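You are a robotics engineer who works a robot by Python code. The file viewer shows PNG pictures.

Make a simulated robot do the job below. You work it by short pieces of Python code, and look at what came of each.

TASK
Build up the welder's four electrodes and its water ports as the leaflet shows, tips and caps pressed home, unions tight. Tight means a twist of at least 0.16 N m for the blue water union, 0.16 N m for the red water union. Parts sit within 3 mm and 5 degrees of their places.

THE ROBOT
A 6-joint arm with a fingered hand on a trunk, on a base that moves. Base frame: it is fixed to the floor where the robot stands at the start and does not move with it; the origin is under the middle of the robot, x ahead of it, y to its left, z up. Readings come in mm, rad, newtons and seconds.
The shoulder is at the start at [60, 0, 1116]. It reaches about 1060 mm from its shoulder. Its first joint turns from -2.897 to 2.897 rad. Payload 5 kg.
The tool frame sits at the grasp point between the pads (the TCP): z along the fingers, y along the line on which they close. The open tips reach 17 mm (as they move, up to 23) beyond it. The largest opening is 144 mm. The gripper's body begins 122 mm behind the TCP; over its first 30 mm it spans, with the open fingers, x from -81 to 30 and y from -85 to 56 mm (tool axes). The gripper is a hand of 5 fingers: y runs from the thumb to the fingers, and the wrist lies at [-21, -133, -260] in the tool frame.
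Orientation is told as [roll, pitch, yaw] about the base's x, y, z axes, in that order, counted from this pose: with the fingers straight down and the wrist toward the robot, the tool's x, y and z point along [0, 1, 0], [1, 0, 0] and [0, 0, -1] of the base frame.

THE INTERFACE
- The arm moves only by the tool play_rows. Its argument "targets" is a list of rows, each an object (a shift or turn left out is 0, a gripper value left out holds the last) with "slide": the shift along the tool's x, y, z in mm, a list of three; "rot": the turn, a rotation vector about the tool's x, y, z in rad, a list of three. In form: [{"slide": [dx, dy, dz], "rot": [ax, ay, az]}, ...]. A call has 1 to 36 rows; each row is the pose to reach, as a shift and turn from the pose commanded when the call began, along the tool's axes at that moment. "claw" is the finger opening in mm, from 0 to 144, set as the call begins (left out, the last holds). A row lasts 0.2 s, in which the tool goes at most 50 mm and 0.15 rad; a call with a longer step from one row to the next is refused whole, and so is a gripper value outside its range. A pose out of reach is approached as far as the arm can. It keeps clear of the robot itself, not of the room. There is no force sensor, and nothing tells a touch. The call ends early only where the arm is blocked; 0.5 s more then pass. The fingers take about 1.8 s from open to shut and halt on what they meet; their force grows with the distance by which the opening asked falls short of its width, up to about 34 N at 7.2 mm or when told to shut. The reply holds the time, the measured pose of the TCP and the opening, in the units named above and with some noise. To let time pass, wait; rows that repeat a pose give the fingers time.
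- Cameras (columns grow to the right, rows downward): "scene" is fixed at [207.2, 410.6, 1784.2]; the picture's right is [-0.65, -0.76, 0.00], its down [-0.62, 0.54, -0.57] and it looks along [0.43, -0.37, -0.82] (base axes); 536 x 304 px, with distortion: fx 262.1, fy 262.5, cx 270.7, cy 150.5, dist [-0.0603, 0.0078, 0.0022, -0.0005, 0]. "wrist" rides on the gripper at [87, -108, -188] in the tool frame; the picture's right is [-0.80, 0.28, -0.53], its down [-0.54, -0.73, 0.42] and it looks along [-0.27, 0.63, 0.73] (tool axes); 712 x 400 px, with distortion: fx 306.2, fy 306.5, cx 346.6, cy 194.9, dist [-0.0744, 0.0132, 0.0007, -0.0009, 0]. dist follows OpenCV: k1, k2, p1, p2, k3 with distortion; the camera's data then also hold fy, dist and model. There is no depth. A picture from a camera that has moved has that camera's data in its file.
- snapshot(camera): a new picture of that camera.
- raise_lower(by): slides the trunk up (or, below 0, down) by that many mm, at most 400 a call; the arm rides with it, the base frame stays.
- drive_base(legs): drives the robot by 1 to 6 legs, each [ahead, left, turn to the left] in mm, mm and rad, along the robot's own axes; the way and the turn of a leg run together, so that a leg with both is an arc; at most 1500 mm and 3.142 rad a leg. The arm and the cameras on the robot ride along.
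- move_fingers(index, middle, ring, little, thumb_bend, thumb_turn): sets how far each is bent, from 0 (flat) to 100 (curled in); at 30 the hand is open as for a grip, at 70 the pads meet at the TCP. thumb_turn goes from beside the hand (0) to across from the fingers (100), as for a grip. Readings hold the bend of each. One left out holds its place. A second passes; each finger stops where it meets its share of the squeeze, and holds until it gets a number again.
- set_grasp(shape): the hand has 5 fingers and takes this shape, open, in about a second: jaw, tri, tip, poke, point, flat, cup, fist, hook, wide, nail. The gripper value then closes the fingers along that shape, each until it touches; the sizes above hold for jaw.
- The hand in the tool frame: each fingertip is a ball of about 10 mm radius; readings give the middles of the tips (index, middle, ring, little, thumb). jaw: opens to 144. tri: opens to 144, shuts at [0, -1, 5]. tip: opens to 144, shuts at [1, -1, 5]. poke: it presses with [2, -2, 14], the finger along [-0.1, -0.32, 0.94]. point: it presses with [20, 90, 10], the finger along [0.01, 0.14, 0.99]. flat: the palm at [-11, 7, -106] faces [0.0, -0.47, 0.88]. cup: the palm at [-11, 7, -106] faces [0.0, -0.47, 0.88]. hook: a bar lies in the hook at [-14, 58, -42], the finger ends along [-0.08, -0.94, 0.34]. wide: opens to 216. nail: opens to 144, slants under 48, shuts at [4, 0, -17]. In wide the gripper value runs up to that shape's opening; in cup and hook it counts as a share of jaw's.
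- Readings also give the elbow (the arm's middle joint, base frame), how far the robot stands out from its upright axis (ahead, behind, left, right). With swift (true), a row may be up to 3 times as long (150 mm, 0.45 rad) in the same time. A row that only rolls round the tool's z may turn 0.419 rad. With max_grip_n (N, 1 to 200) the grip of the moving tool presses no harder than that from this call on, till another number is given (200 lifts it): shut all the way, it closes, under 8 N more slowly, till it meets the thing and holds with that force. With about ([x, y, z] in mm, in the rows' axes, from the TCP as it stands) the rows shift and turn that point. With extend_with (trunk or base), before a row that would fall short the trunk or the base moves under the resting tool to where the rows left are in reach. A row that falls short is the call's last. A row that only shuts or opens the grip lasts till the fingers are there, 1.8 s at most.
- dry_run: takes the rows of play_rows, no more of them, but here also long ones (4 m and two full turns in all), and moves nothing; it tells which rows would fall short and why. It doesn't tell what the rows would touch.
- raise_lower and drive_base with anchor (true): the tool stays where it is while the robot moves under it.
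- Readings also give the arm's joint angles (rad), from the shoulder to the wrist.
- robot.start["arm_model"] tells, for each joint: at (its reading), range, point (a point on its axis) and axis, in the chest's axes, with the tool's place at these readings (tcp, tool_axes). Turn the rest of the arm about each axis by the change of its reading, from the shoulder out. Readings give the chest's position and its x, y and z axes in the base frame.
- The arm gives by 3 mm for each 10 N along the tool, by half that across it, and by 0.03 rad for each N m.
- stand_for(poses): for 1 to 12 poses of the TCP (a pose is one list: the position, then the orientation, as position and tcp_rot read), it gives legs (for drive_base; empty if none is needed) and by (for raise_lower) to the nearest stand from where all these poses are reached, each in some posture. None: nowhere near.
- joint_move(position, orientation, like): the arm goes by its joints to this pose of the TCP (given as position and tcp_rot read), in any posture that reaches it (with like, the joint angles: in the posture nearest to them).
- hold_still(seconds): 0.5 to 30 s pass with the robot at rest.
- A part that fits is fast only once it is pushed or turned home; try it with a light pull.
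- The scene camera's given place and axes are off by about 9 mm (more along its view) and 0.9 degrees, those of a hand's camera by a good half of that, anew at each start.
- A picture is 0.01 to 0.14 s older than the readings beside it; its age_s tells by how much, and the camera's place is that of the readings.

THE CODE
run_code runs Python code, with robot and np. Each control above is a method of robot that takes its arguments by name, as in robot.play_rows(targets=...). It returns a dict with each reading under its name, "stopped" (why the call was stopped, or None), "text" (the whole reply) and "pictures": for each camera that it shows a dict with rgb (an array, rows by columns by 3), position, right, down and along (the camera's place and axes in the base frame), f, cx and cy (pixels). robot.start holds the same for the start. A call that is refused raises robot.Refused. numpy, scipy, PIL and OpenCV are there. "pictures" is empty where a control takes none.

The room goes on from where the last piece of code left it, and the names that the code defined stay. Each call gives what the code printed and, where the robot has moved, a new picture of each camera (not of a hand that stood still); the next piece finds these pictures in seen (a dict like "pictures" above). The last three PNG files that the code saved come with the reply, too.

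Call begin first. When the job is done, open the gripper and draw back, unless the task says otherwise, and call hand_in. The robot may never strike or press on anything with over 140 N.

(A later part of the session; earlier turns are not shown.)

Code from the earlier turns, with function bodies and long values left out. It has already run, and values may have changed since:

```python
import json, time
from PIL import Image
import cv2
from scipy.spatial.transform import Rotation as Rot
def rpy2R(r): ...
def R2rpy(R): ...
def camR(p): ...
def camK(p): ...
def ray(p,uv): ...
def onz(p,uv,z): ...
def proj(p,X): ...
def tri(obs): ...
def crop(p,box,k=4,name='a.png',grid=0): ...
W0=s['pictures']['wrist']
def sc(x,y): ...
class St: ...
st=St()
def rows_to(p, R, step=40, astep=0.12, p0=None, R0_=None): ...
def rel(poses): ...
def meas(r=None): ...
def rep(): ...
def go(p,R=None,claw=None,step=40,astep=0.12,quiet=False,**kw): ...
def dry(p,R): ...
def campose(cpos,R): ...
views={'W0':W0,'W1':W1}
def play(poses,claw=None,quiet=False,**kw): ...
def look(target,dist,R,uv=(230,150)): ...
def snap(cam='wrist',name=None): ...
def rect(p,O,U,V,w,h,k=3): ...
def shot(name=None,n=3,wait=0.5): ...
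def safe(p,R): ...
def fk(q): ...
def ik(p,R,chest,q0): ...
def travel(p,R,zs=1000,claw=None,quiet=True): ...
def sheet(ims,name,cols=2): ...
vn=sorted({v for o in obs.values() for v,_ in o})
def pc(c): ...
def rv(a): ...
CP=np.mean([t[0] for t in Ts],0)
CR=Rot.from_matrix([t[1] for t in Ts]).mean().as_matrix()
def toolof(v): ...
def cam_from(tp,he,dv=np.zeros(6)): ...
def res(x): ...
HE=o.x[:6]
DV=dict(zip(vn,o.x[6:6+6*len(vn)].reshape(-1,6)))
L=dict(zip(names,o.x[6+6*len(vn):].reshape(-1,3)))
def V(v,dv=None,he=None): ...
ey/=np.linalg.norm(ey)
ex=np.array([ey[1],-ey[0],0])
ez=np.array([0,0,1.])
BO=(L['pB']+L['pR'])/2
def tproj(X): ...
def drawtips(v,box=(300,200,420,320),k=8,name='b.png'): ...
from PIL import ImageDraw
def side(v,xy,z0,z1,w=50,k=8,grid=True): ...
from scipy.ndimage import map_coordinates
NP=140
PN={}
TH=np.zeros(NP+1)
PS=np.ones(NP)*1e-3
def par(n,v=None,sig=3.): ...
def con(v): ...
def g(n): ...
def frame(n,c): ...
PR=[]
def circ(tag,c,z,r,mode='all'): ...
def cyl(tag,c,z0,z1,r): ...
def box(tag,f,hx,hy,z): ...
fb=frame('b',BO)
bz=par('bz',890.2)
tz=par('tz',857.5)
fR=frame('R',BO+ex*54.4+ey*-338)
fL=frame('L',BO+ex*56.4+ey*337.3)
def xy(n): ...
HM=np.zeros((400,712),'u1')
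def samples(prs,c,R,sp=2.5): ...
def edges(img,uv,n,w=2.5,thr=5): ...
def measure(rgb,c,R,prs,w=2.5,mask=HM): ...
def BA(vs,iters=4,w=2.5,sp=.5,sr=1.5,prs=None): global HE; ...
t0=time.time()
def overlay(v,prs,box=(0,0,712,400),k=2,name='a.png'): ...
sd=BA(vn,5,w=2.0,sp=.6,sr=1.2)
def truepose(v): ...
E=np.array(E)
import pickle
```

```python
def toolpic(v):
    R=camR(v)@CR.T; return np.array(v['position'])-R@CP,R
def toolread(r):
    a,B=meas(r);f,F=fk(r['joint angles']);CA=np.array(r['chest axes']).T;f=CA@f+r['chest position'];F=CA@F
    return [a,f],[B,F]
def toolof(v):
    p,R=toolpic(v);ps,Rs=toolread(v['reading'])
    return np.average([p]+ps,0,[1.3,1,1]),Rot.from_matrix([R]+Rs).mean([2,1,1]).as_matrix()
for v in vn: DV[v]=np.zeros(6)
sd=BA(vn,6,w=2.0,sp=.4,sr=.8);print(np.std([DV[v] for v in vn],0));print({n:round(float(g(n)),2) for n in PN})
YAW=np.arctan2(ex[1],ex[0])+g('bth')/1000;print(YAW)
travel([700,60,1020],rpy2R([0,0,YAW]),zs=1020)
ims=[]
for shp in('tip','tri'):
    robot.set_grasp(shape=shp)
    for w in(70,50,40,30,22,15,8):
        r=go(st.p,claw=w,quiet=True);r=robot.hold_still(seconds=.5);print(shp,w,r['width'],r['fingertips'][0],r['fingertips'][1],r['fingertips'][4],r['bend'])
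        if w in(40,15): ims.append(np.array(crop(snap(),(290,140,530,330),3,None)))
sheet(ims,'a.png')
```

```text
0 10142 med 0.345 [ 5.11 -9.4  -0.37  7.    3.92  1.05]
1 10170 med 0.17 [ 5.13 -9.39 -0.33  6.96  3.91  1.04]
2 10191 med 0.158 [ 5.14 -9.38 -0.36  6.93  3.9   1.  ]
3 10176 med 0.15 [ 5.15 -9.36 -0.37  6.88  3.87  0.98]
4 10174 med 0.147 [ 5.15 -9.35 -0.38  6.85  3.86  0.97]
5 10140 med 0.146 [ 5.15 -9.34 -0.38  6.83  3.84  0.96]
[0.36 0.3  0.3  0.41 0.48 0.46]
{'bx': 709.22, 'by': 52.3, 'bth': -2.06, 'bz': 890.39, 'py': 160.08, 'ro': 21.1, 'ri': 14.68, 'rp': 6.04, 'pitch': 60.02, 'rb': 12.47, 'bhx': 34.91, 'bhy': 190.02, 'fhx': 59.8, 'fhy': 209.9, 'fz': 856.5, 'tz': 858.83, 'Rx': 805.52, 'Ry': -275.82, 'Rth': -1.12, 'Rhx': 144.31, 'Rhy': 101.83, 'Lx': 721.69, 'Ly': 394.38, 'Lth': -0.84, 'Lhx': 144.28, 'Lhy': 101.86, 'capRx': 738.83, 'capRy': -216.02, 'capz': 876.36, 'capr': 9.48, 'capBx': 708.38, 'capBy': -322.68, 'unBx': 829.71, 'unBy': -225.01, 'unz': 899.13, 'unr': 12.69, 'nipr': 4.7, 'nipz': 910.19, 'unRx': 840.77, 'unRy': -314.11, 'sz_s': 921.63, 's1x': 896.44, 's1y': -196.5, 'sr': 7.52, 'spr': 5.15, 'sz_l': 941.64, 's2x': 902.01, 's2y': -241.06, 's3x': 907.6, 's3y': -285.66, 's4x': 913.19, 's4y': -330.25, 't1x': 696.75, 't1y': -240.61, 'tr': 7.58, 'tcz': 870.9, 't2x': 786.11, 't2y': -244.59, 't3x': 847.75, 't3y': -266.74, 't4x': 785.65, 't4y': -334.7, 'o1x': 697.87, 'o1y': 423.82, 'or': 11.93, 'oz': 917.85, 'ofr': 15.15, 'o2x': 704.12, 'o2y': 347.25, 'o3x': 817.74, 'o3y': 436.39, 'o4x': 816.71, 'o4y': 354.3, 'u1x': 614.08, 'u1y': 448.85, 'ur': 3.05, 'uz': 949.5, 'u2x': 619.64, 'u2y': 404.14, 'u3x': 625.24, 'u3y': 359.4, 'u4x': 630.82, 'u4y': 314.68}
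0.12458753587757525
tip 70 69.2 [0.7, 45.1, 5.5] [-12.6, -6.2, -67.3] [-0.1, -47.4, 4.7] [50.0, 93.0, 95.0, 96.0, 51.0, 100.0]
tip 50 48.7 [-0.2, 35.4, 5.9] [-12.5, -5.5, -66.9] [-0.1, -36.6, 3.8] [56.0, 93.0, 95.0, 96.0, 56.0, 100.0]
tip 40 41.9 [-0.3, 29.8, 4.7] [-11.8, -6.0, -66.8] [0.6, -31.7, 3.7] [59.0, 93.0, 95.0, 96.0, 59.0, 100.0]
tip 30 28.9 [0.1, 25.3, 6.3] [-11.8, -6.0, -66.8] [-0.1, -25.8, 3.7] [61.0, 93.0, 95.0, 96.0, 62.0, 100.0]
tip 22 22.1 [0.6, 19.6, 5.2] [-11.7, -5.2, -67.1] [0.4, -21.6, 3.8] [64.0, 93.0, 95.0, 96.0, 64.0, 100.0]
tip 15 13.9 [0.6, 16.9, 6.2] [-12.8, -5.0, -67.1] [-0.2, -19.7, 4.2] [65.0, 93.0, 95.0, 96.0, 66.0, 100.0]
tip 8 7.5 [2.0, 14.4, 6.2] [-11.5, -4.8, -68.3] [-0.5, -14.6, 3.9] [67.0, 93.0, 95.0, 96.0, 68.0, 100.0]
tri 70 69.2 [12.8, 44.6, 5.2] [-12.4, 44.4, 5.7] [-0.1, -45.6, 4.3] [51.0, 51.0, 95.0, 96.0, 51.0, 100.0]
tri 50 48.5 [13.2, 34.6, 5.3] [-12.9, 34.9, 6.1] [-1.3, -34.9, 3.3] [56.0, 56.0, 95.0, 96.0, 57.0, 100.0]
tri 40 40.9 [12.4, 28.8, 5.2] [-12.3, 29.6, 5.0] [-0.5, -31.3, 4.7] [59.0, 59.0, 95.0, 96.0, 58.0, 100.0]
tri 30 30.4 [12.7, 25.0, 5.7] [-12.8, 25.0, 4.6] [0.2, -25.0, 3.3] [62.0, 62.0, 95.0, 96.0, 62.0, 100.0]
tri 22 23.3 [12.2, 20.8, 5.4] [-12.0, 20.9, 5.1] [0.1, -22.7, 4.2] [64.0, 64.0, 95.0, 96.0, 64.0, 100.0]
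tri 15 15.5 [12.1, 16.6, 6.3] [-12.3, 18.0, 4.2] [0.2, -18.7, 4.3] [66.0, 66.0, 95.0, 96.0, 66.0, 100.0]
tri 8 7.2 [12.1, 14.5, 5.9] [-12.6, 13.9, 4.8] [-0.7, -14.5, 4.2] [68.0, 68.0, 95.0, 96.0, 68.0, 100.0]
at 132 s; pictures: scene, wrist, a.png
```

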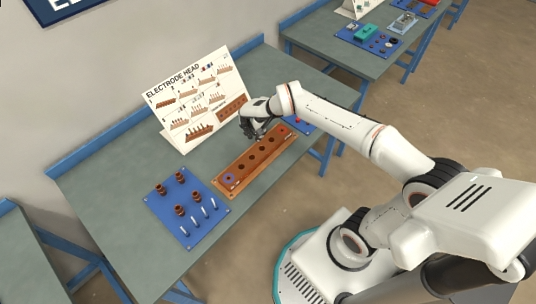

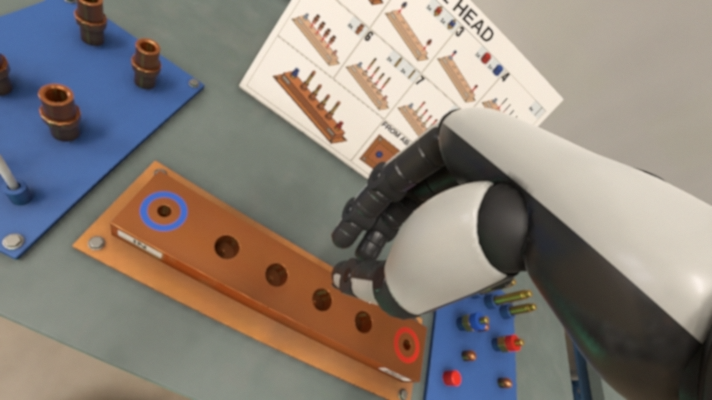

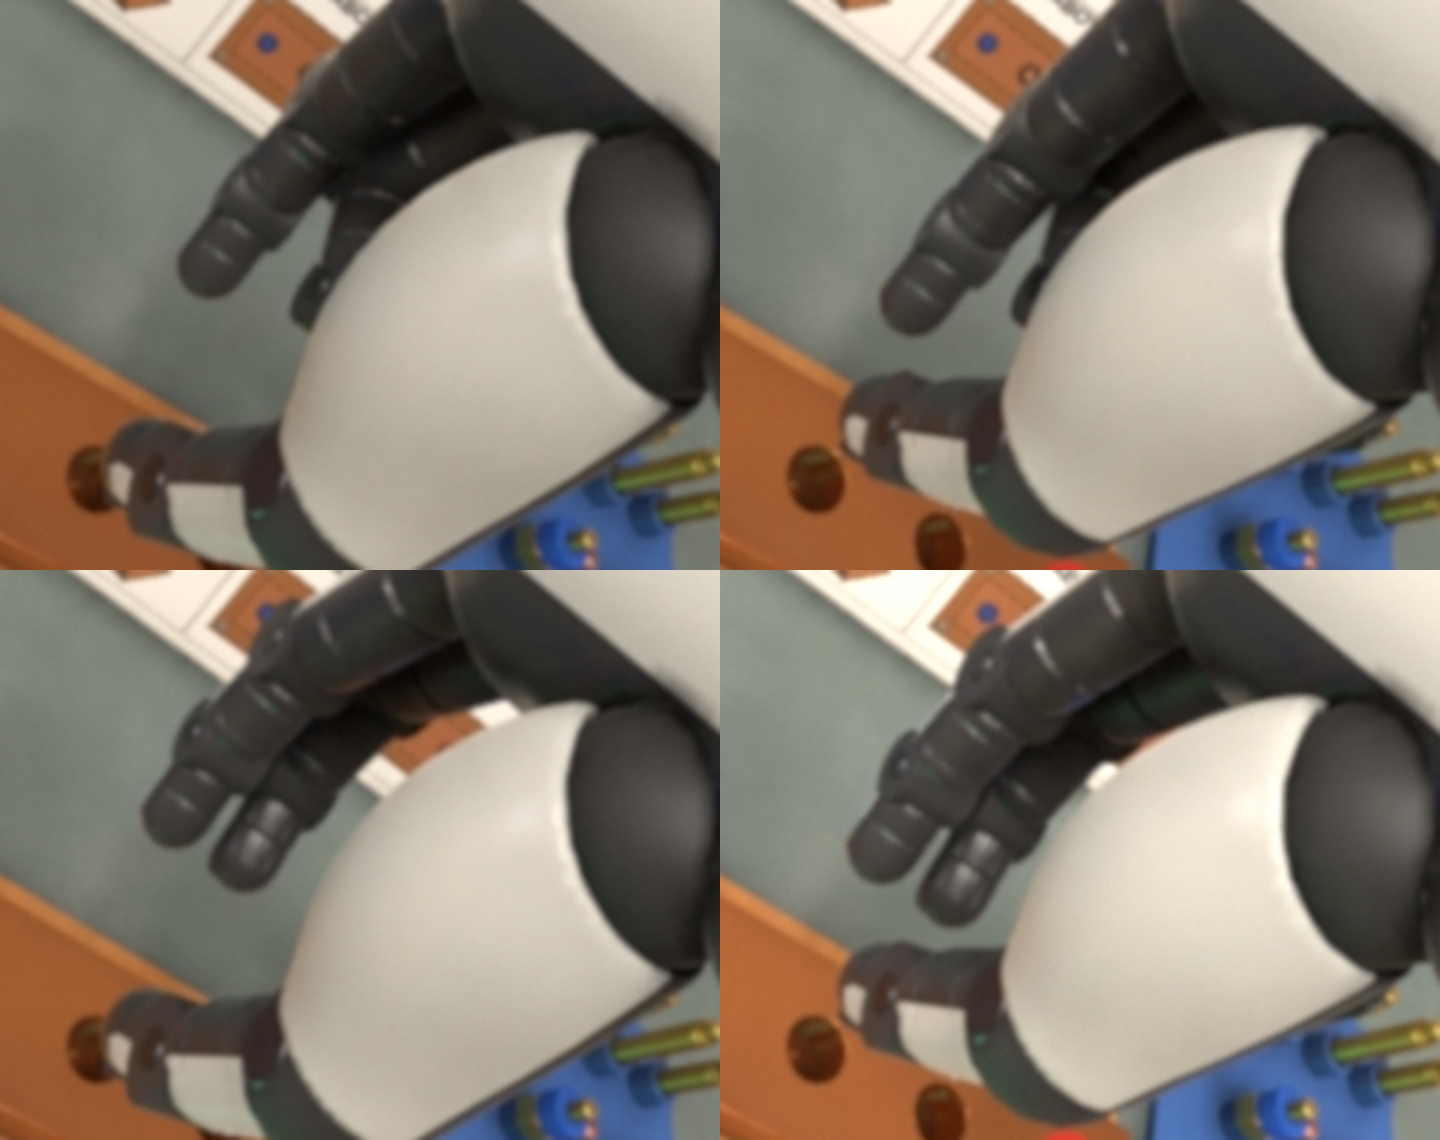

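```python
def P_(n): return np.array([g(n+'x'),g(n+'y')])
bex=np.array([np.cos(YAW),np.sin(YAW)]);bey=np.array([-np.sin(YAW),np.cos(YAW)]);BC=np.array([g('bx'),g('by')]);BZ=g('bz');TZ=g('tz')
PORT={'B':BC+bey*160.05,'R':BC-bey*160.05};BORE={i+1:BC+bey*60.02*k for i,k in enumerate((1.5,.5,-.5,-1.5))}
gone=set()
def static(): return [q for q in PR if q[1] not in gone]
def handmask(v,thumb_only=False,extra=0):
    M=np.zeros((400,712),'u1');ft=np.array(v['reading']['fingertips'])
    cv2.fillPoly(M,[np.array([(382,255),(400,220),(440,185),(435,120),(445,102),(500,100),(712,190),(712,400),(590,400),(525,290),(490,300),(410,325),(385,310)])],1)
    t=tproj(ft[4]);cv2.line(M,tuple(int(a) for a in t),(int(t[0]+45),int(t[1]+6)),1,31+extra);cv2.line(M,(int(t[0]+22),int(t[1]+5)),(int(t[0]+70),int(t[1]+14)),1,44+extra)
    if not thumb_only:
        for i in(0,1):
            t=tproj(ft[i]);cv2.fillPoly(M,[np.array([t+[-14,-2],t+[-10,-25],t+[20,-62],(445,115),(450,200),t+[14,10],t+[-5,14]]).astype(int)],1)
    return M
def localize(v,prs=None,sp=.4,sr=.8):
    tp=toolof(v);dv=np.zeros(6);prs=prs or static();M=handmask(v,extra=6);sig=np.array([sp]*3+[sr]*3)
    for it in range(5):
        c,R=cam_from(tp,HE,dv)
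        if it in(0,2): A,m,n,tags,gm=measure(v['rgb'],c,R,prs,2.5 if it==0 else 1.8,M);X=A@TH
        f=lambda c,R:((pc((X-c)@R)-m)*n).sum(1)
        r=f(c,R);J=np.stack([(f(*cam_from(tp,HE,dv+e))-r)/.01 for e in np.eye(6)*.01],1)
        W=1/(1+(r/(.8 if it<2 else .35))**2)/.8**2*np.clip(gm/15,0,1);H=J.T@(J*W[:,None])+np.diag(1/sig**2)
        dv=dv-np.linalg.solve(H,J.T@(W*r)+dv/sig**2)
    v['dv']=dv;v['tp']=(tp[0]+dv[:3],rv(dv[3:]/1000)@tp[1]);v['fit']=(len(r),round(float(np.median(abs(r))),2),np.sqrt(np.diag(np.linalg.inv(H)))[:3].round(2))
    return v['tp']
def loc(name=None,n=2,wait=.5):
    v=shot(name,n,wait);localize(v);st.v=v;st.tp=v['tp'];return v['tp']
def VV(v): return V(v,v['dv'])
def Ryaw(y): return rpy2R([0,0,y])
def rvec(R): return Rot.from_matrix(R).as_rotvec()
def fine(p,R,iters=4,tol=.35,q=np.zeros(3),verbose=True,rtol=.004):
    # bring tool-frame point q to world p, with tool orientation R
    for i in range(iters+1):
        tp,tR=loc();e=np.array(p)-(tp+tR@q);eR=rvec(R@tR.T)
        if verbose: print(' fine',i,'e',e,'eR',eR*1000,st.v['fit'])
        if (np.linalg.norm(e[:2])<tol and abs(e[2])<2*tol and np.linalg.norm(eR)<rtol) or i==iters: return e
        if np.linalg.norm(eR)<rtol: eR=eR*0
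        go(st.p+e-(rv(eR)@tR@q-tR@q),rv(eR)@st.R,quiet=True,step=10)
# finger centre line from the picture
def backproj(uv,x):
    o=CP+HE[:3];n=cv2.undistortPoints(np.array([[uv]],float),camK(W0),W0['dist'])[0,0];d=CR@rv(HE[3:]/1000)@np.r_[n,1];return o+d*(x-o[0])/d[0]
for uv,x in(((349,220),12.5),((362,202),13),((387,178),14),((435,150),16)): print(backproj(uv,x))
go(st.p,claw=45,quiet=True)
Ru=Ryaw(YAW-0.9);pu=np.r_[P_('unB'),898.]
print(dry(pu,Ru)[:25])
travel(pu+[0,0,45],Ru,zs=1010);print(st.last['stands out'])
fine(pu+[0,0,45],Ru)
overlay(VV(st.v),static(),(150,60,500,400),3);
```

```text
[12.5  29.32  3.07]
[ 13.    41.21 -11.26]
[ 14.    47.39 -43.01]
[ 16.    34.65 -95.78]
every row is in reach
fin
[747.0, 319.0, 319.0, 339.0]
 fine 0 e [ 0.32 -0.06  3.07] eR [-0.52  2.58  4.46] (208, 0.25, array([0.12, 0.16, 0.21]))
 fine 1 e [-0.52  0.24 -0.51] eR [-0.96  1.54 -4.74] (207, 0.25, array([0.12, 0.16, 0.21]))
 fine 2 e [ 0.55 -0.19 -0.57] eR [ 2.98 -3.72  1.88] (204, 0.24, array([0.12, 0.16, 0.21]))
 fine 3 e [-0.3   0.14 -0.6 ] eR [ 1.8  -4.74  1.16] (202, 0.22, array([0.12, 0.16, 0.21]))
 fine 4 e [ 0.73 -0.56  0.38] eR [-4.08  0.44  0.25] (208, 0.23, array([0.12, 0.16, 0.21]))
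at 141 s; pictures: scene, wrist, a.png
```

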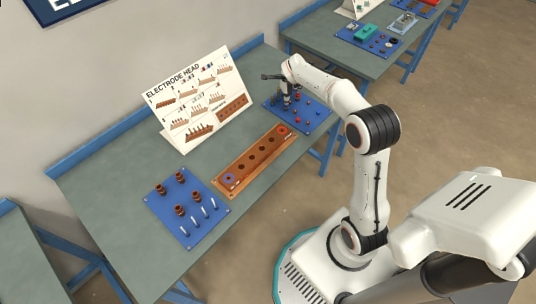

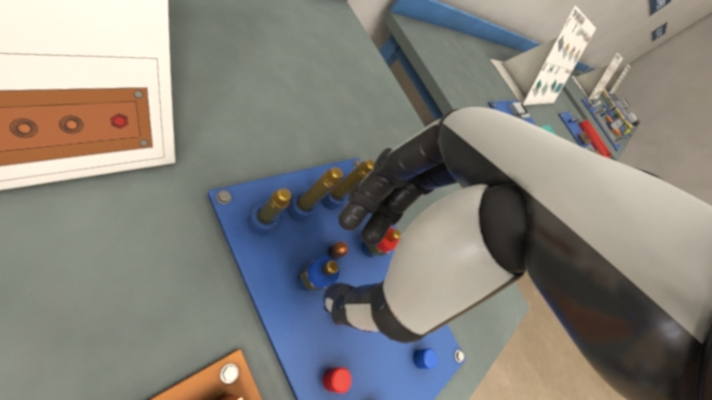

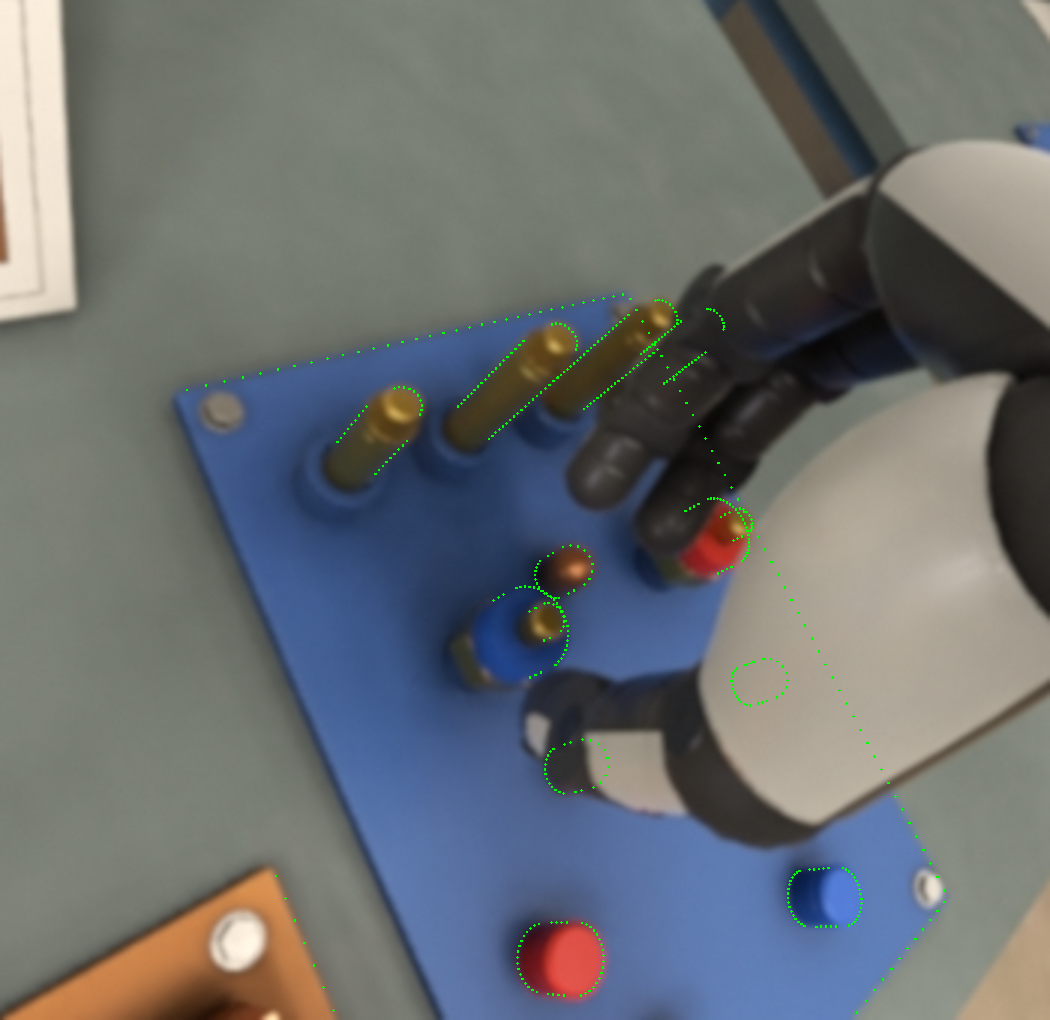

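```python
p0=st.p.copy();R0c=st.R.copy();tp0,tR0=loc()
def show(l):
    tp,tR=loc();print(l,'cmd',st.p-p0,'true',tp-tp0,'rot',1000*rvec(tR@tR0.T),'rd',np.array(st.last['position'])-tp,st.last['joint angles'],st.last['chest position'][2])
for i in range(2): show('rest')
for i in range(4): go(p0,quiet=True);show('zero')
for d in([.5,0,0],[1,0,0],[1.5,0,0],[1,0,0],[0,0,0],[0,0,-2],[0,0,-4],[0,0,-6],[0,0,-8],[0,0,0]): go(p0+d,quiet=True);show('mv')
```

```text
rest cmd [0. 0. 0.] true [ 0.01 -0.   -0.02] rot [ 0.04 -0.   -0.03] rd [ 0.4  -0.63  0.23] [0.333, 0.298, 0.0, 1.653, -0.63, 0.744, 0.529] 993.5
rest cmd [0. 0. 0.] true [ 0.   -0.01 -0.01] rot [ 0.   -0.01 -0.02] rd [ 0.41 -0.62  0.21] [0.333, 0.298, 0.0, 1.653, -0.63, 0.744, 0.529] 993.5
zero cmd [0. 0. 0.] true [ 0.01  0.02 -0.  ] rot [-0.01 -0.03 -0.01] rd [ 0.41 -0.65  0.21] [0.333, 0.298, 0.0, 1.653, -0.63, 0.744, 0.529] 993.5
zero cmd [0. 0. 0.] true [ 0.01  0.   -0.02] rot [ 0.02 -0.01 -0.04] rd [ 0.4  -0.63  0.22] [0.333, 0.298, 0.0, 1.653, -0.63, 0.744, 0.529] 993.5
zero cmd [0. 0. 0.] true [ 0.01 -0.01  0.  ] rot [ 0.01 -0.03 -0.05] rd [ 0.4  -0.62  0.2 ] [0.333, 0.298, 0.0, 1.653, -0.63, 0.744, 0.529] 993.5
zero cmd [0. 0. 0.] true [ 0.    0.   -0.02] rot [ 0.   -0.01 -0.  ] rd [ 0.41 -0.63  0.22] [0.333, 0.298, 0.0, 1.653, -0.63, 0.744, 0.529] 993.5
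mv cmd [0.5 0.  0. ] true [ 1.2  -0.42 -0.41] rot [ 0.66  0.36 -0.97] rd [-0.09  0.79  0.31] [0.333, 0.302, 0.0, 1.649, -0.63, 0.745, 0.529] 993.5
mv cmd [1. 0. 0.] true [ 1.49  0.14 -0.38] rot [ 0.45  0.1  -0.94] rd [-0.38  0.44  0.78] [0.332, 0.302, 0.0, 1.648, -0.632, 0.745, 0.531] 993.5
mv cmd [1.5 0.  0. ] true [2.59 0.08 0.88] rot [ 0.3  -0.05 -1.19] rd [0.52 0.49 0.83] [0.332, 0.304, 0.0, 1.642, -0.63, 0.749, 0.527] 993.5
mv cmd [1. 0. 0.] true [ 2.25 -0.22  0.78] rot [ 0.37  0.37 -1.16] rd [0.46 0.59 0.93] [0.332, 0.304, 0.0, 1.644, -0.63, 0.749, 0.527] 993.5
mv cmd [0. 0. 0.] true [1.12 0.11 0.59] rot [ 0.04 -0.32 -0.66] rd [ 0.29  0.56 -0.58] [0.332, 0.3, 0.0, 1.648, -0.63, 0.747, 0.529] 993.5
mv cmd [ 0.  0. -2.] true [ 0.87 -0.1  -1.5 ] rot [-0.96 -0.13 -1.32] rd [1.15 0.77 0.51] [0.333, 0.302, 0.0, 1.651, -0.632, 0.742, 0.532] 993.5
mv cmd [ 0.  0. -4.] true [ 1.03  0.18 -3.7 ] rot [ 0.1  0.  -0.9] rd [-0.22 -0.21 -0.3 ] [0.332, 0.304, 0.0, 1.655, -0.634, 0.737, 0.538] 993.5
mv cmd [ 0.  0. -6.] true [ 0.49 -0.12 -5.82] rot [-0.6   0.03 -1.21] rd [ 0.62  0.69 -0.78] [0.333, 0.304, 0.0, 1.66, -0.634, 0.731, 0.541] 993.5
mv cmd [ 0.  0. -8.] true [ 0.65  0.38 -7.56] rot [ 0.47 -0.88 -1.03] rd [-0.74 -0.91  0.66] [0.332, 0.305, 0.0, 1.662, -0.635, 0.726, 0.548] 993.5
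mv cmd [0. 0. 0.] true [-0.01 -0.26  0.68] rot [ 0.28 -0.1  -0.52] rd [ 0.12  0.53 -0.38] [0.333, 0.297, 0.0, 1.651, -0.63, 0.745, 0.527] 993.5
at 156 s; pictures: scene, wrist
```

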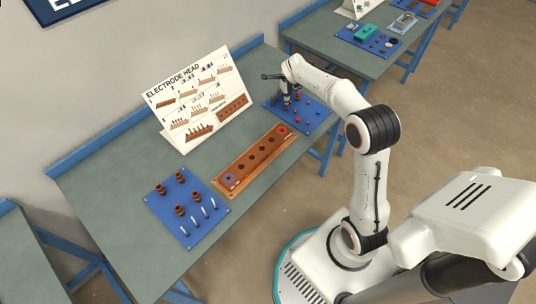

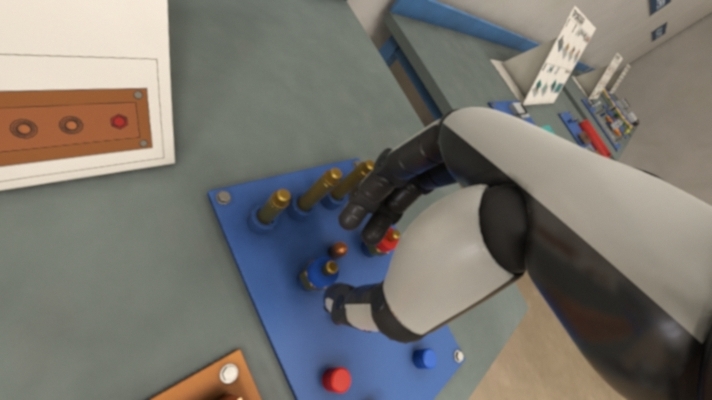

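```python
def fine(p,R,iters=4,tol=.45,q=np.zeros(3),verbose=True,rtol=.007,ztol=.8):
    for i in range(iters+1):
        tp,tR=loc();e=np.array(p)-(tp+tR@q);eR=rvec(R@tR.T)
        if verbose: print(' fine',i,'e',e,'eR',eR*1000,st.v['fit'])
        if (np.linalg.norm(e[:2])<tol and abs(e[2])<ztol and np.linalg.norm(eR)<rtol) or i==iters: return e
        eR=eR*0 if np.linalg.norm(eR)<rtol else eR*.8
        d=e*np.clip(1-.35/(abs(e)+1e-6),.6,1)
        go(st.p+d-(rv(eR)@tR@q-tR@q),rv(eR)@st.R,quiet=True,step=10)
q=np.array([0,1.4,0])
fine(pu+[0,0,30],Ru,q=q,iters=2)
go(st.p+[0,0,-30],step=8)
fine(pu,Ru,q=q)
crop(st.v,(280,170,440,330),6);print(st.last['fingertips'])
```

```text
fine 0 e [ -0.29   0.66 -15.27] eR [-4.38  0.54  0.82] (207, 0.23, array([0.12, 0.16, 0.21]))
 fine 1 e [-1.21  0.17 -0.01] eR [-4.27  0.97  1.78] (209, 0.26, array([0.11, 0.16, 0.2 ]))
 fine 2 e [-0.19 -0.14  0.13] eR [-3.62  0.95  1.27] (209, 0.22, array([0.11, 0.15, 0.19]))
t 160.1 pos [ 828.4 -223.5  898.6] err [-0.32  0.88 -0.87] rot err(mrad) [ 1.66  3.69 -2.34] w 44.4
 fine 0 e [ 0.42 -0.42 -0.17] eR [-5.11  0.15  0.54] (200, 0.19, array([0.1 , 0.15, 0.17]))
 fine 1 e [-0.01  0.51 -0.14] eR [-4.15  0.83  1.71] (203, 0.21, array([0.1 , 0.16, 0.17]))
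 fine 2 e [-0.2  -0.07 -0.2 ] eR [-4.99  0.86  1.48] (201, 0.21, array([0.1 , 0.16, 0.17]))
[[11.7, 32.4, 5.8], [-12.8, 31.8, 5.7], [-35.3, -9.9, -77.6], [-52.0, -11.2, -88.3], [0.7, -34.0, 3.9]]
at 163 s; pictures: scene, wrist, a.png
```

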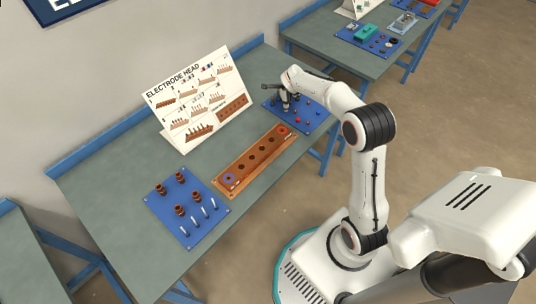

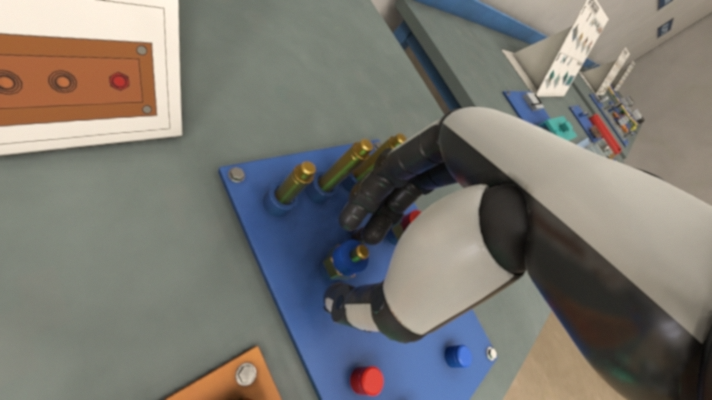

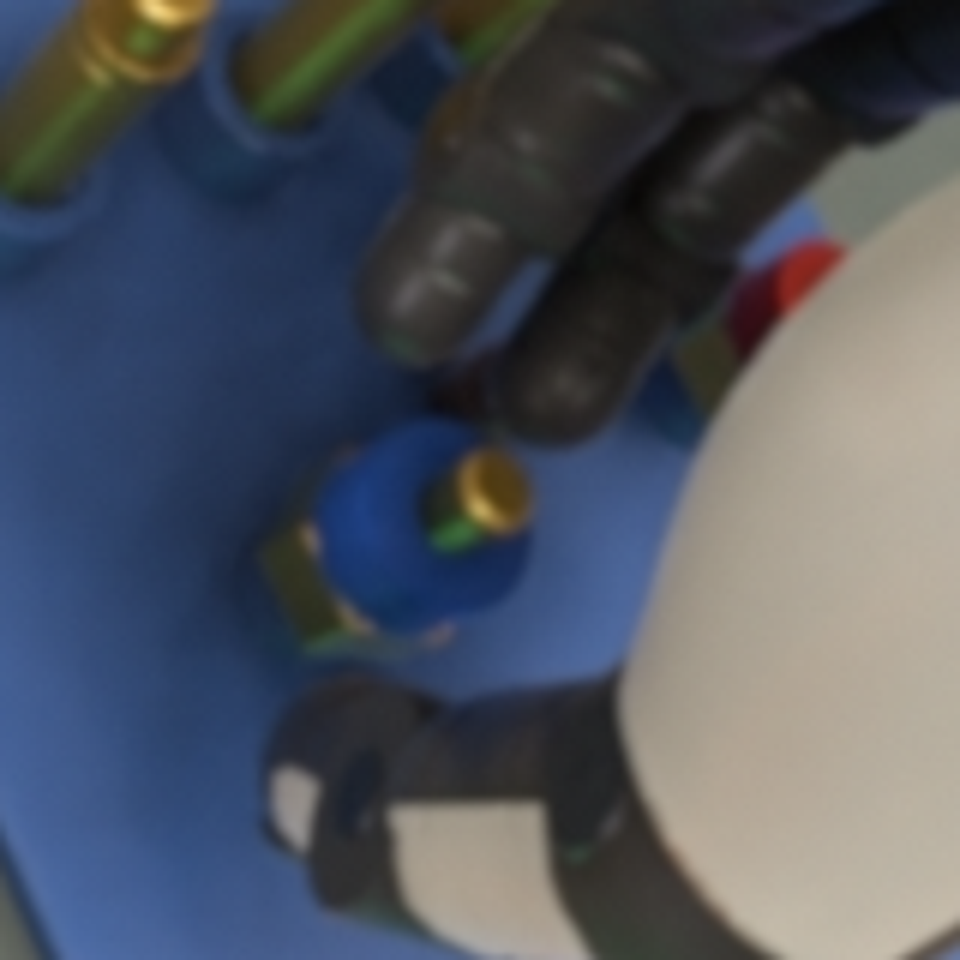

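```python
def grip(n,claw=0):
    r=play([(st.p,st.R)],claw=claw,quiet=True,max_grip_n=n);return r
def ft(): 
    r=st.last;return 'w %.1f idx %s mid %s th %s'%(r['width'],r['fingertips'][0],r['fingertips'][1],r['fingertips'][4])
BOX=(290,190,410,330)
v0=st.v;gone.add('unB')
grip(7);print(st.last['text']);loc();v1=st.v;print(ft(),st.tp[0])
grip(16);loc();v2=st.v;print(ft(),st.tp[0]);tpg=st.tp
go(st.p+[0,0,25],step=5);loc();v3=st.v;print(ft(),st.tp[0])
sheet([np.array(crop(v,BOX,6,None)) for v in(v0,v1,v2,v3)],'a.png')
```

```text
t: 164.1
position: [828.3, -224.1, 897.9]
tcp_rot: [0.004, 0.003, -0.775]
width: 19.6
shape: tri
bend: [65.0, 65.0, 96.0, 97.0, 64.0, 100.0]
fingertips: [[12.0, 18.4, 6.6], [-12.8, 18.3, 5.5], [-35.1, -9.2, -80.7], [-51.8, -10.7, -89.7], [0.0, -21.5, 3.9]]
joint angles: [0.332, 0.339, 0.0, 1.71, -0.668, 0.641, 0.639]
elbow: [359.4, -20.8, 1312.0]
joints allow a turn about the tool's z of: [1.745, -0.175]
trunk travel left (down, up): [-402.0, 188.0]
robot x, y, heading: [155.8, 29.2, -0.004]
stands out: [739.0, 319.0, 319.0, 338.0]
chest position: [152.0, 30.4, 993.5]
chest axes: [[1.0, -0.0033, -0.0012], [0.0033, 1.0, 0.0002], [0.0012, -0.0002, 1.0]]
w 18.4 idx [12.0, 18.4, 6.6] mid [-13.0, 19.3, 6.6] th [0.0, -21.5, 3.9] [ 828.92 -224.04  898.03]
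w 18.5 idx [11.9, 16.7, 5.5] mid [-11.6, 17.5, 5.1] th [0.2, -20.4, 4.2] [ 828.93 -223.99  897.88]
t 167.3 pos [ 829.3 -224.5  923.1] err [ 0.33 -0.17 -1.19] rot err(mrad) [ 1.66  3.69 -2.34] w 17.5
w 17.5 idx [11.9, 16.7, 5.5] mid [-11.6, 17.5, 5.1] th [0.2, -20.4, 4.2] [ 828.68 -224.7   923.33]
at 168 s; pictures: scene, wrist, a.png
```

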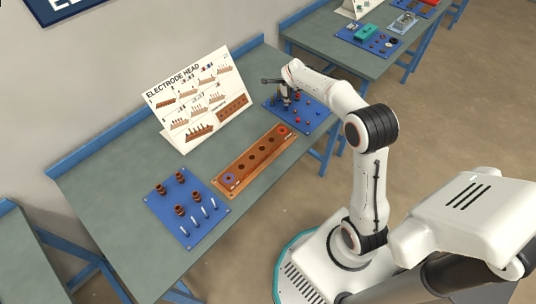

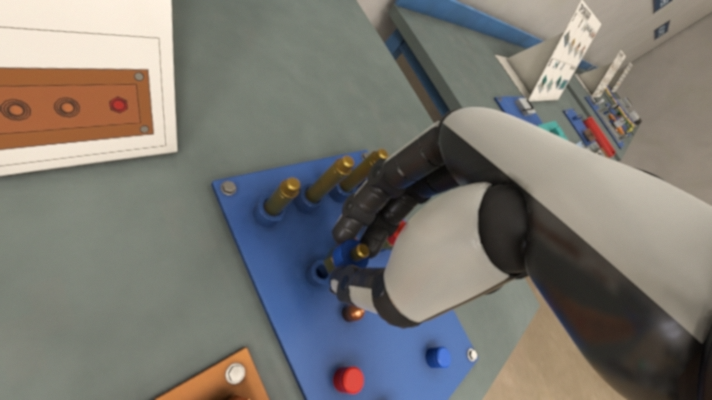

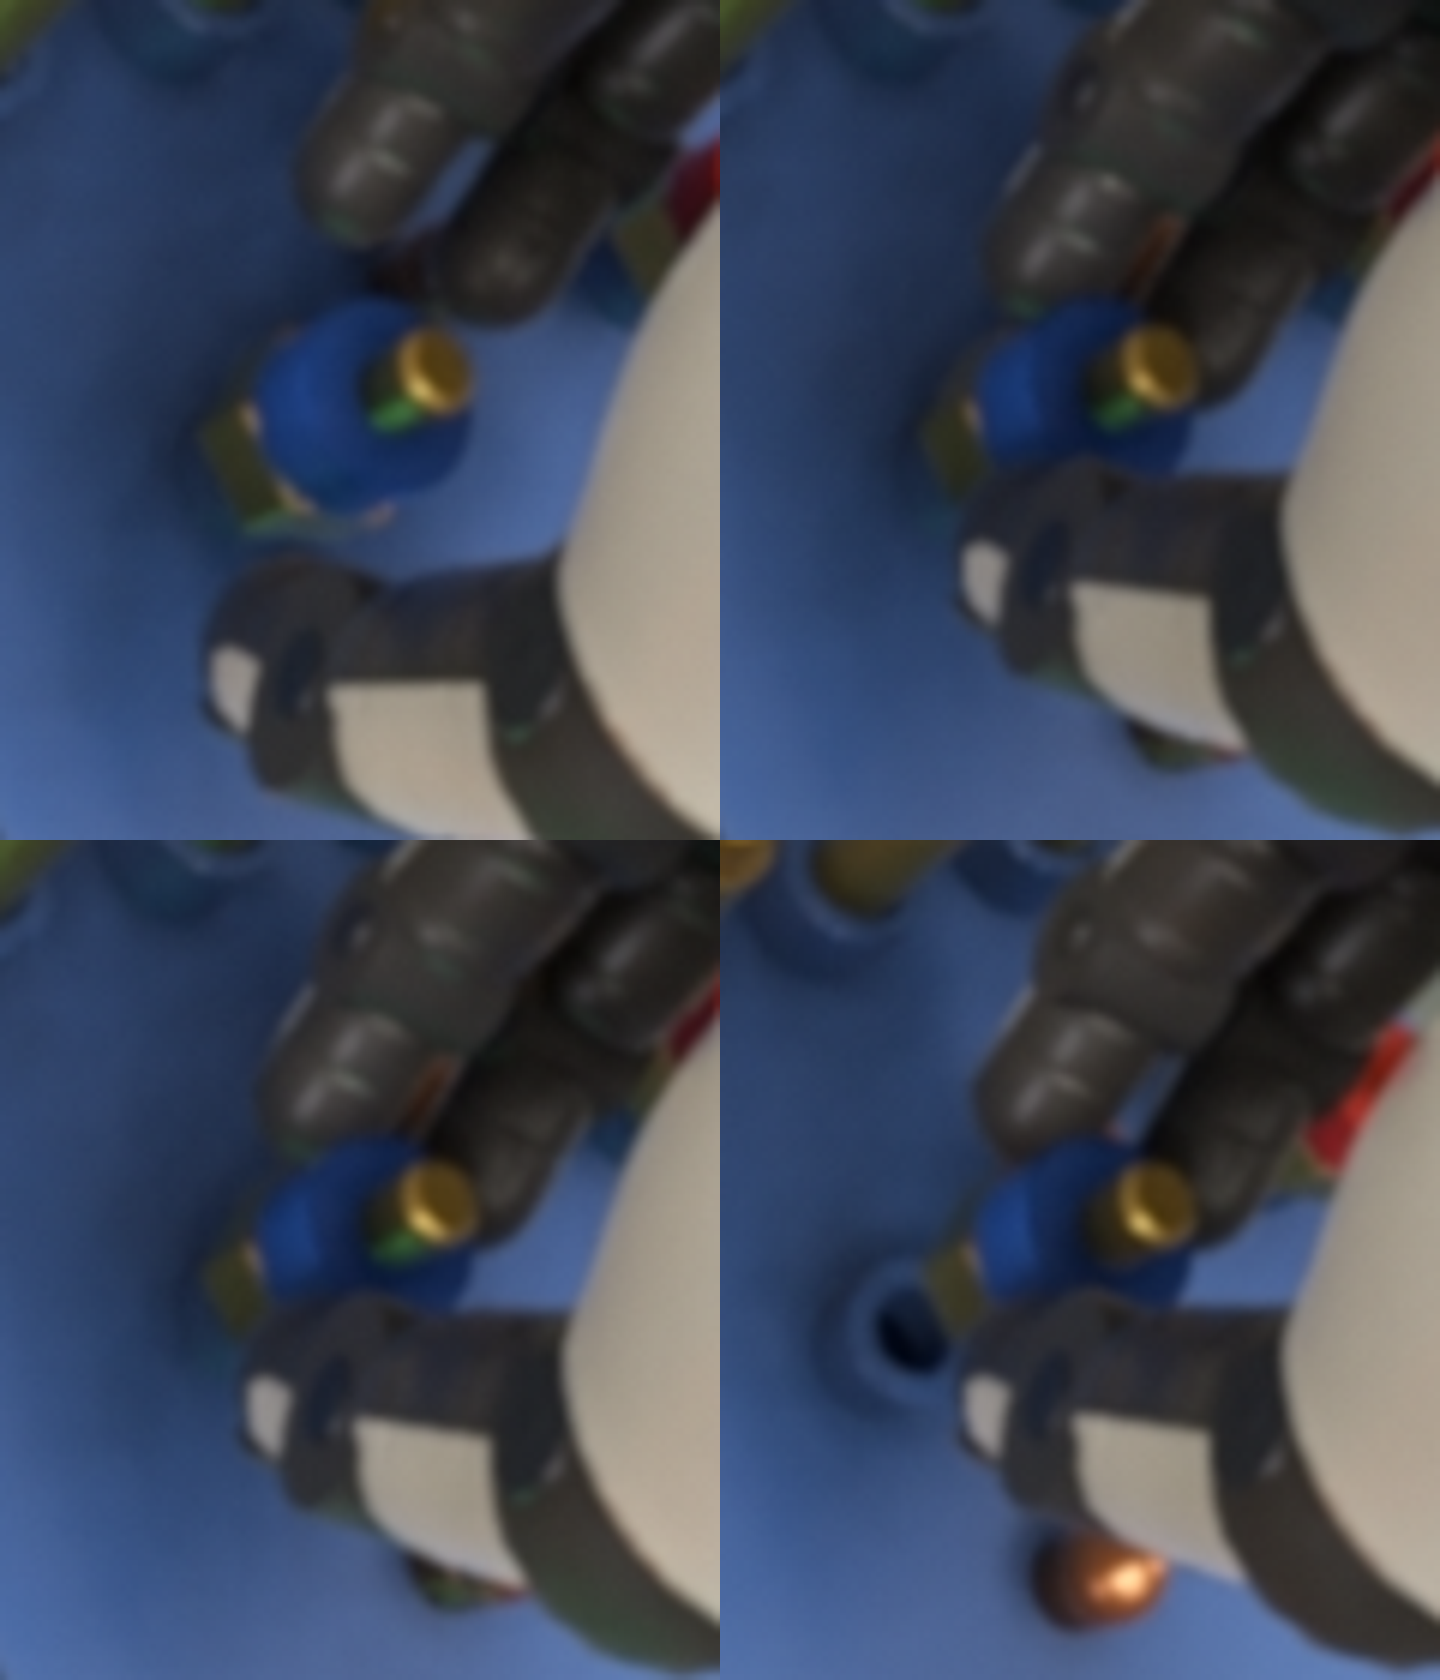

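```python
def mk(items):
    out=[];O=(con(0),con(0))
    for it in items:
        if it[0]=='c': out.append(('c','p',*O,con(it[1]),con(it[2]),it[3]))
        if it[0]=='y': out.append(('y','p',*O,con(it[1]),con(it[2]),con(it[3])))
        if it[0]=='s': out.append(('s','p',*O,con(it[1]),con(it[2])))
    return out
MOD={'un':mk([('c',40.3,12.7,'all'),('c',51.4,4.8,'far'),('y',29,39,12.7),('y',42,50,4.9),('c',27.2,12.7,'near')]),
 'cap':mk([('c',17.5,9.5,'far'),('y',2,16,9.5),('c',0,9.5,'near')]),
 'tube':mk([('y',2,88,3.05),('c',90.7,3.05,'far'),('c',0,3.05,'near')]),
 'hold':mk([('y',2,14,11.93),('y',44,57,11.93),('c',0,11.93,'near'),('c',59,11.93,'far'),('y',26,33,15.15)]),
 'ss':mk([('y',2,52,7.52),('c',62.8,5.15,'far'),('c',0,7.52,'near')]),'sl':mk([('y',2,72,7.52),('c',82.8,5.15,'far'),('c',0,7.52,'near')]),
 'tip':mk([('y',2,10,7.58),('c',0,7.58,'near'),('s',12.07,7.58)])}
def fitpart(v,mod,p0,R0_,zp=0,sig=(1.5,1.5,.3,30,30),mask=None,w0=3.,extra=None):
    # p0,R0_: world pose of the part (origin bottom centre); the priors act about the point zp on its axis
    c,R=cam_from(v['tp'],HE);M=handmask(v,True) if mask is None else mask;x=np.zeros(5);sig=np.array(sig,float);piv=p0+R0_[:,2]*zp
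    def pose(x):
        Q=rv([x[3]/1000,x[4]/1000,0])@R0_;return piv+x[:3]-Q[:,2]*zp,Q
    def cam(x):
        p,Q=pose(x);return Q.T@(c-p),Q.T@R
    for it in range(8):
        if it%2==0: A,m,n,tags,gm=measure(v['rgb'],*cam(x),MOD[mod] if isinstance(mod,str) else mod,w0 if it<3 else 1.8,M);X=A@TH
        def f(x):
            a,B=cam(x);return ((pc((X-a)@B)-m)*n).sum(1)
        r=f(x);J=np.stack([(f(x+e)-r)/.01 for e in np.eye(5)*.01],1);W=1/(1+(r/(1.2 if it<3 else .5))**2)/.6**2*np.clip(gm/15,0,1)
        H=J.T@(J*W[:,None])+np.diag(1/sig**2);x=x-np.linalg.solve(H,J.T@(W*r)+x/sig**2)
    v['pfit']=(len(r),round(float(np.median(abs(r))),2),x.round(2));return pose(x)
def drawpart(v,mod,p,Q,box=None,k=6,name=None,marks=(),stat=False):
    box=box or BOX;c,R=cam_from(v['tp'],HE);a,B=Q.T@(c-p),Q.T@R;A,T,_=samples(MOD[mod],a,B,1.5);uv=pc((A@TH-a)@B)
    im=overlay(VV(v),static(),box,k,None) if stat else crop(v,box,k,None);d=ImageDraw.Draw(im)
    for u in (uv-box[:2]+.5)*k: d.ellipse([u[0]-1,u[1]-1,u[0]+1,u[1]+1],fill=(255,255,0))
    for X in marks:
        u=(pc((np.array(X)-c)@R)-box[:2]+.5)*k;d.line([u[0]-5,u[1],u[0]+5,u[1]],fill=(0,255,255));d.line([u[0],u[1]-5,u[0],u[1]+5],fill=(0,255,255))
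    if name: im.save(name)
    return np.array(im)
def to_tool(tp,p,Q): return tp[1].T@(p-tp[0]),tp[1].T@Q
def to_world(tp,h): return tp[0]+tp[1]@h[0],tp[1]@h[1]
I3=np.eye(3);pw=np.r_[P_('unB'),TZ];ims=[]
for v in(v0,v2):
    p,Q=fitpart(v,'un',pw,I3,34);print(p-pw,Q[:,2]*1000,v['pfit']);ims.append(drawpart(v,'un',p,Q))
h=to_tool(tpg,pw,I3)
p,Q=fitpart(v3,'un',*to_world(v3['tp'],h),34);print(v3['pfit'],h[0],to_tool(v3['tp'],p,Q)[0]);ims.append(drawpart(v3,'un',p,Q))
sheet(ims,'a.png',3)
```

```text
[ 0.33 -0.97  0.  ] [-15.4   28.68 999.47] (50, 0.24, array([ -0.19,   0.01,  -0.01, -28.69, -15.41]))
[-0.86 -0.29  0.02] [ 29.12  -2.67 999.57] (38, 0.26, array([ 0.13, -0.38,  0.01,  2.67, 29.13]))
(39, 0.21, array([ 0.1 ,  0.02,  0.02,  5.97, 23.71])) [-0.34  1.38 39.05] [-0.67  0.72 39.03]
at 168 s; pictures: none, as the robot has not moved
```

```python
def Rfor(h,yaw):
    # tool orientation at this yaw that makes the held part's axis vertical
    R=Ryaw(yaw);a=R@h[1][:,2];c=np.cross(a,ez);n=np.linalg.norm(c)
    return R if n<1e-9 else rv(c/n*np.arcsin(min(1,n)))@R
y0=YAW+1.05;R=Rfor(h,y0);tgt=np.r_[PORT['B'],BZ+4]
pt=tgt-R@h[0];print(pt,dry(pt,R)[:25])
travel(pt+[0,0,15],R,zs=1010)
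fine(tgt+[0,0,8],R,q=h[0],iters=1)
fine(tgt,R,q=h[0])
p,Q=fitpart(st.v,'un',*to_world(st.tp,h),34,sig=(1,1,.3,10,10));print(st.v['pfit'],p-tgt,ft())
drawpart(st.v,'un',p,Q,(250,170,430,340),6,'a.png',stat=True);
```

```text
[688.68 210.01 933.45] every row is in reach
fin
 fine 0 e [-1.49  0.52 -5.71] eR [-0.61 -1.82  2.23] (460, 0.2, array([0.11, 0.11, 0.2 ]))
 fine 1 e [-1.24 -1.06 -0.22] eR [-0.6  -0.72  2.17] (461, 0.2, array([0.11, 0.11, 0.19]))
 fine 0 e [-1.25 -1.06 -8.17] eR [-0.4  -1.07  2.11] (463, 0.2, array([0.11, 0.11, 0.19]))
 fine 1 e [1.13 0.44 0.12] eR [-1.06 -1.75  2.64] (441, 0.19, array([0.1 , 0.12, 0.19]))
 fine 2 e [-0.05 -0.17  0.32] eR [-0.25 -0.93  2.33] (443, 0.21, array([0.11, 0.11, 0.19]))
(39, 0.34, array([ 0.74,  0.28,  0.09, -0.42, -2.33])) [ 0.87  0.44 -0.24] w 19.1 idx [11.7, 16.7, 4.7] mid [-13.5, 18.2, 4.8] th [-1.0, -20.3, 4.3]
at 178 s; pictures: scene, wrist, a.png
```

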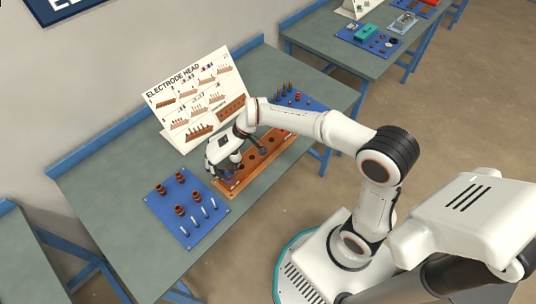

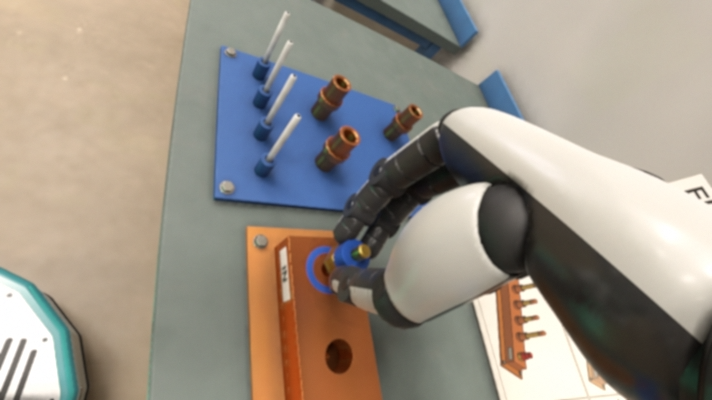

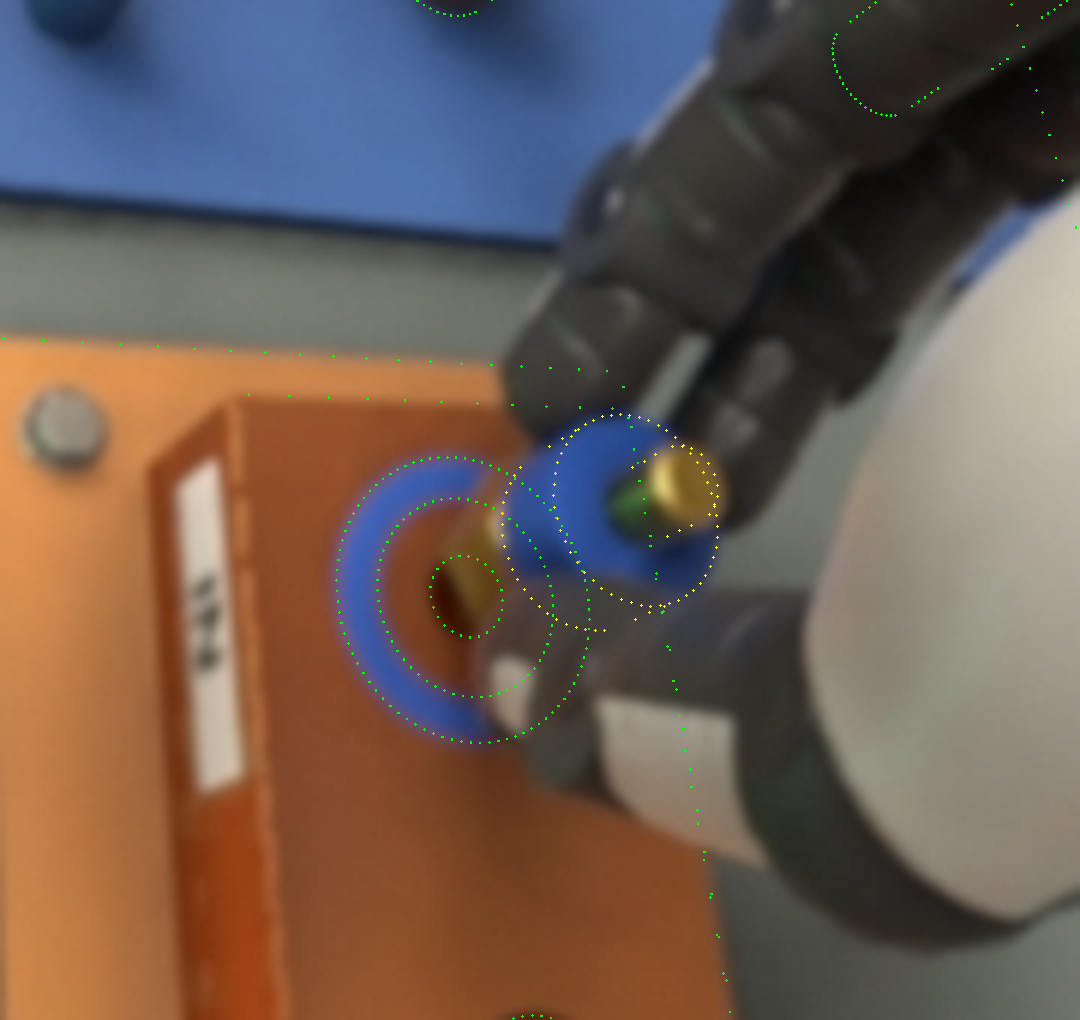

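```python
sheet([np.array(crop(v,(315,215,395,295),9,None,10)) for v in(v0,v2,v3,st.v)],'a.png')
```

```text
at 178 s; pictures: a.png
```

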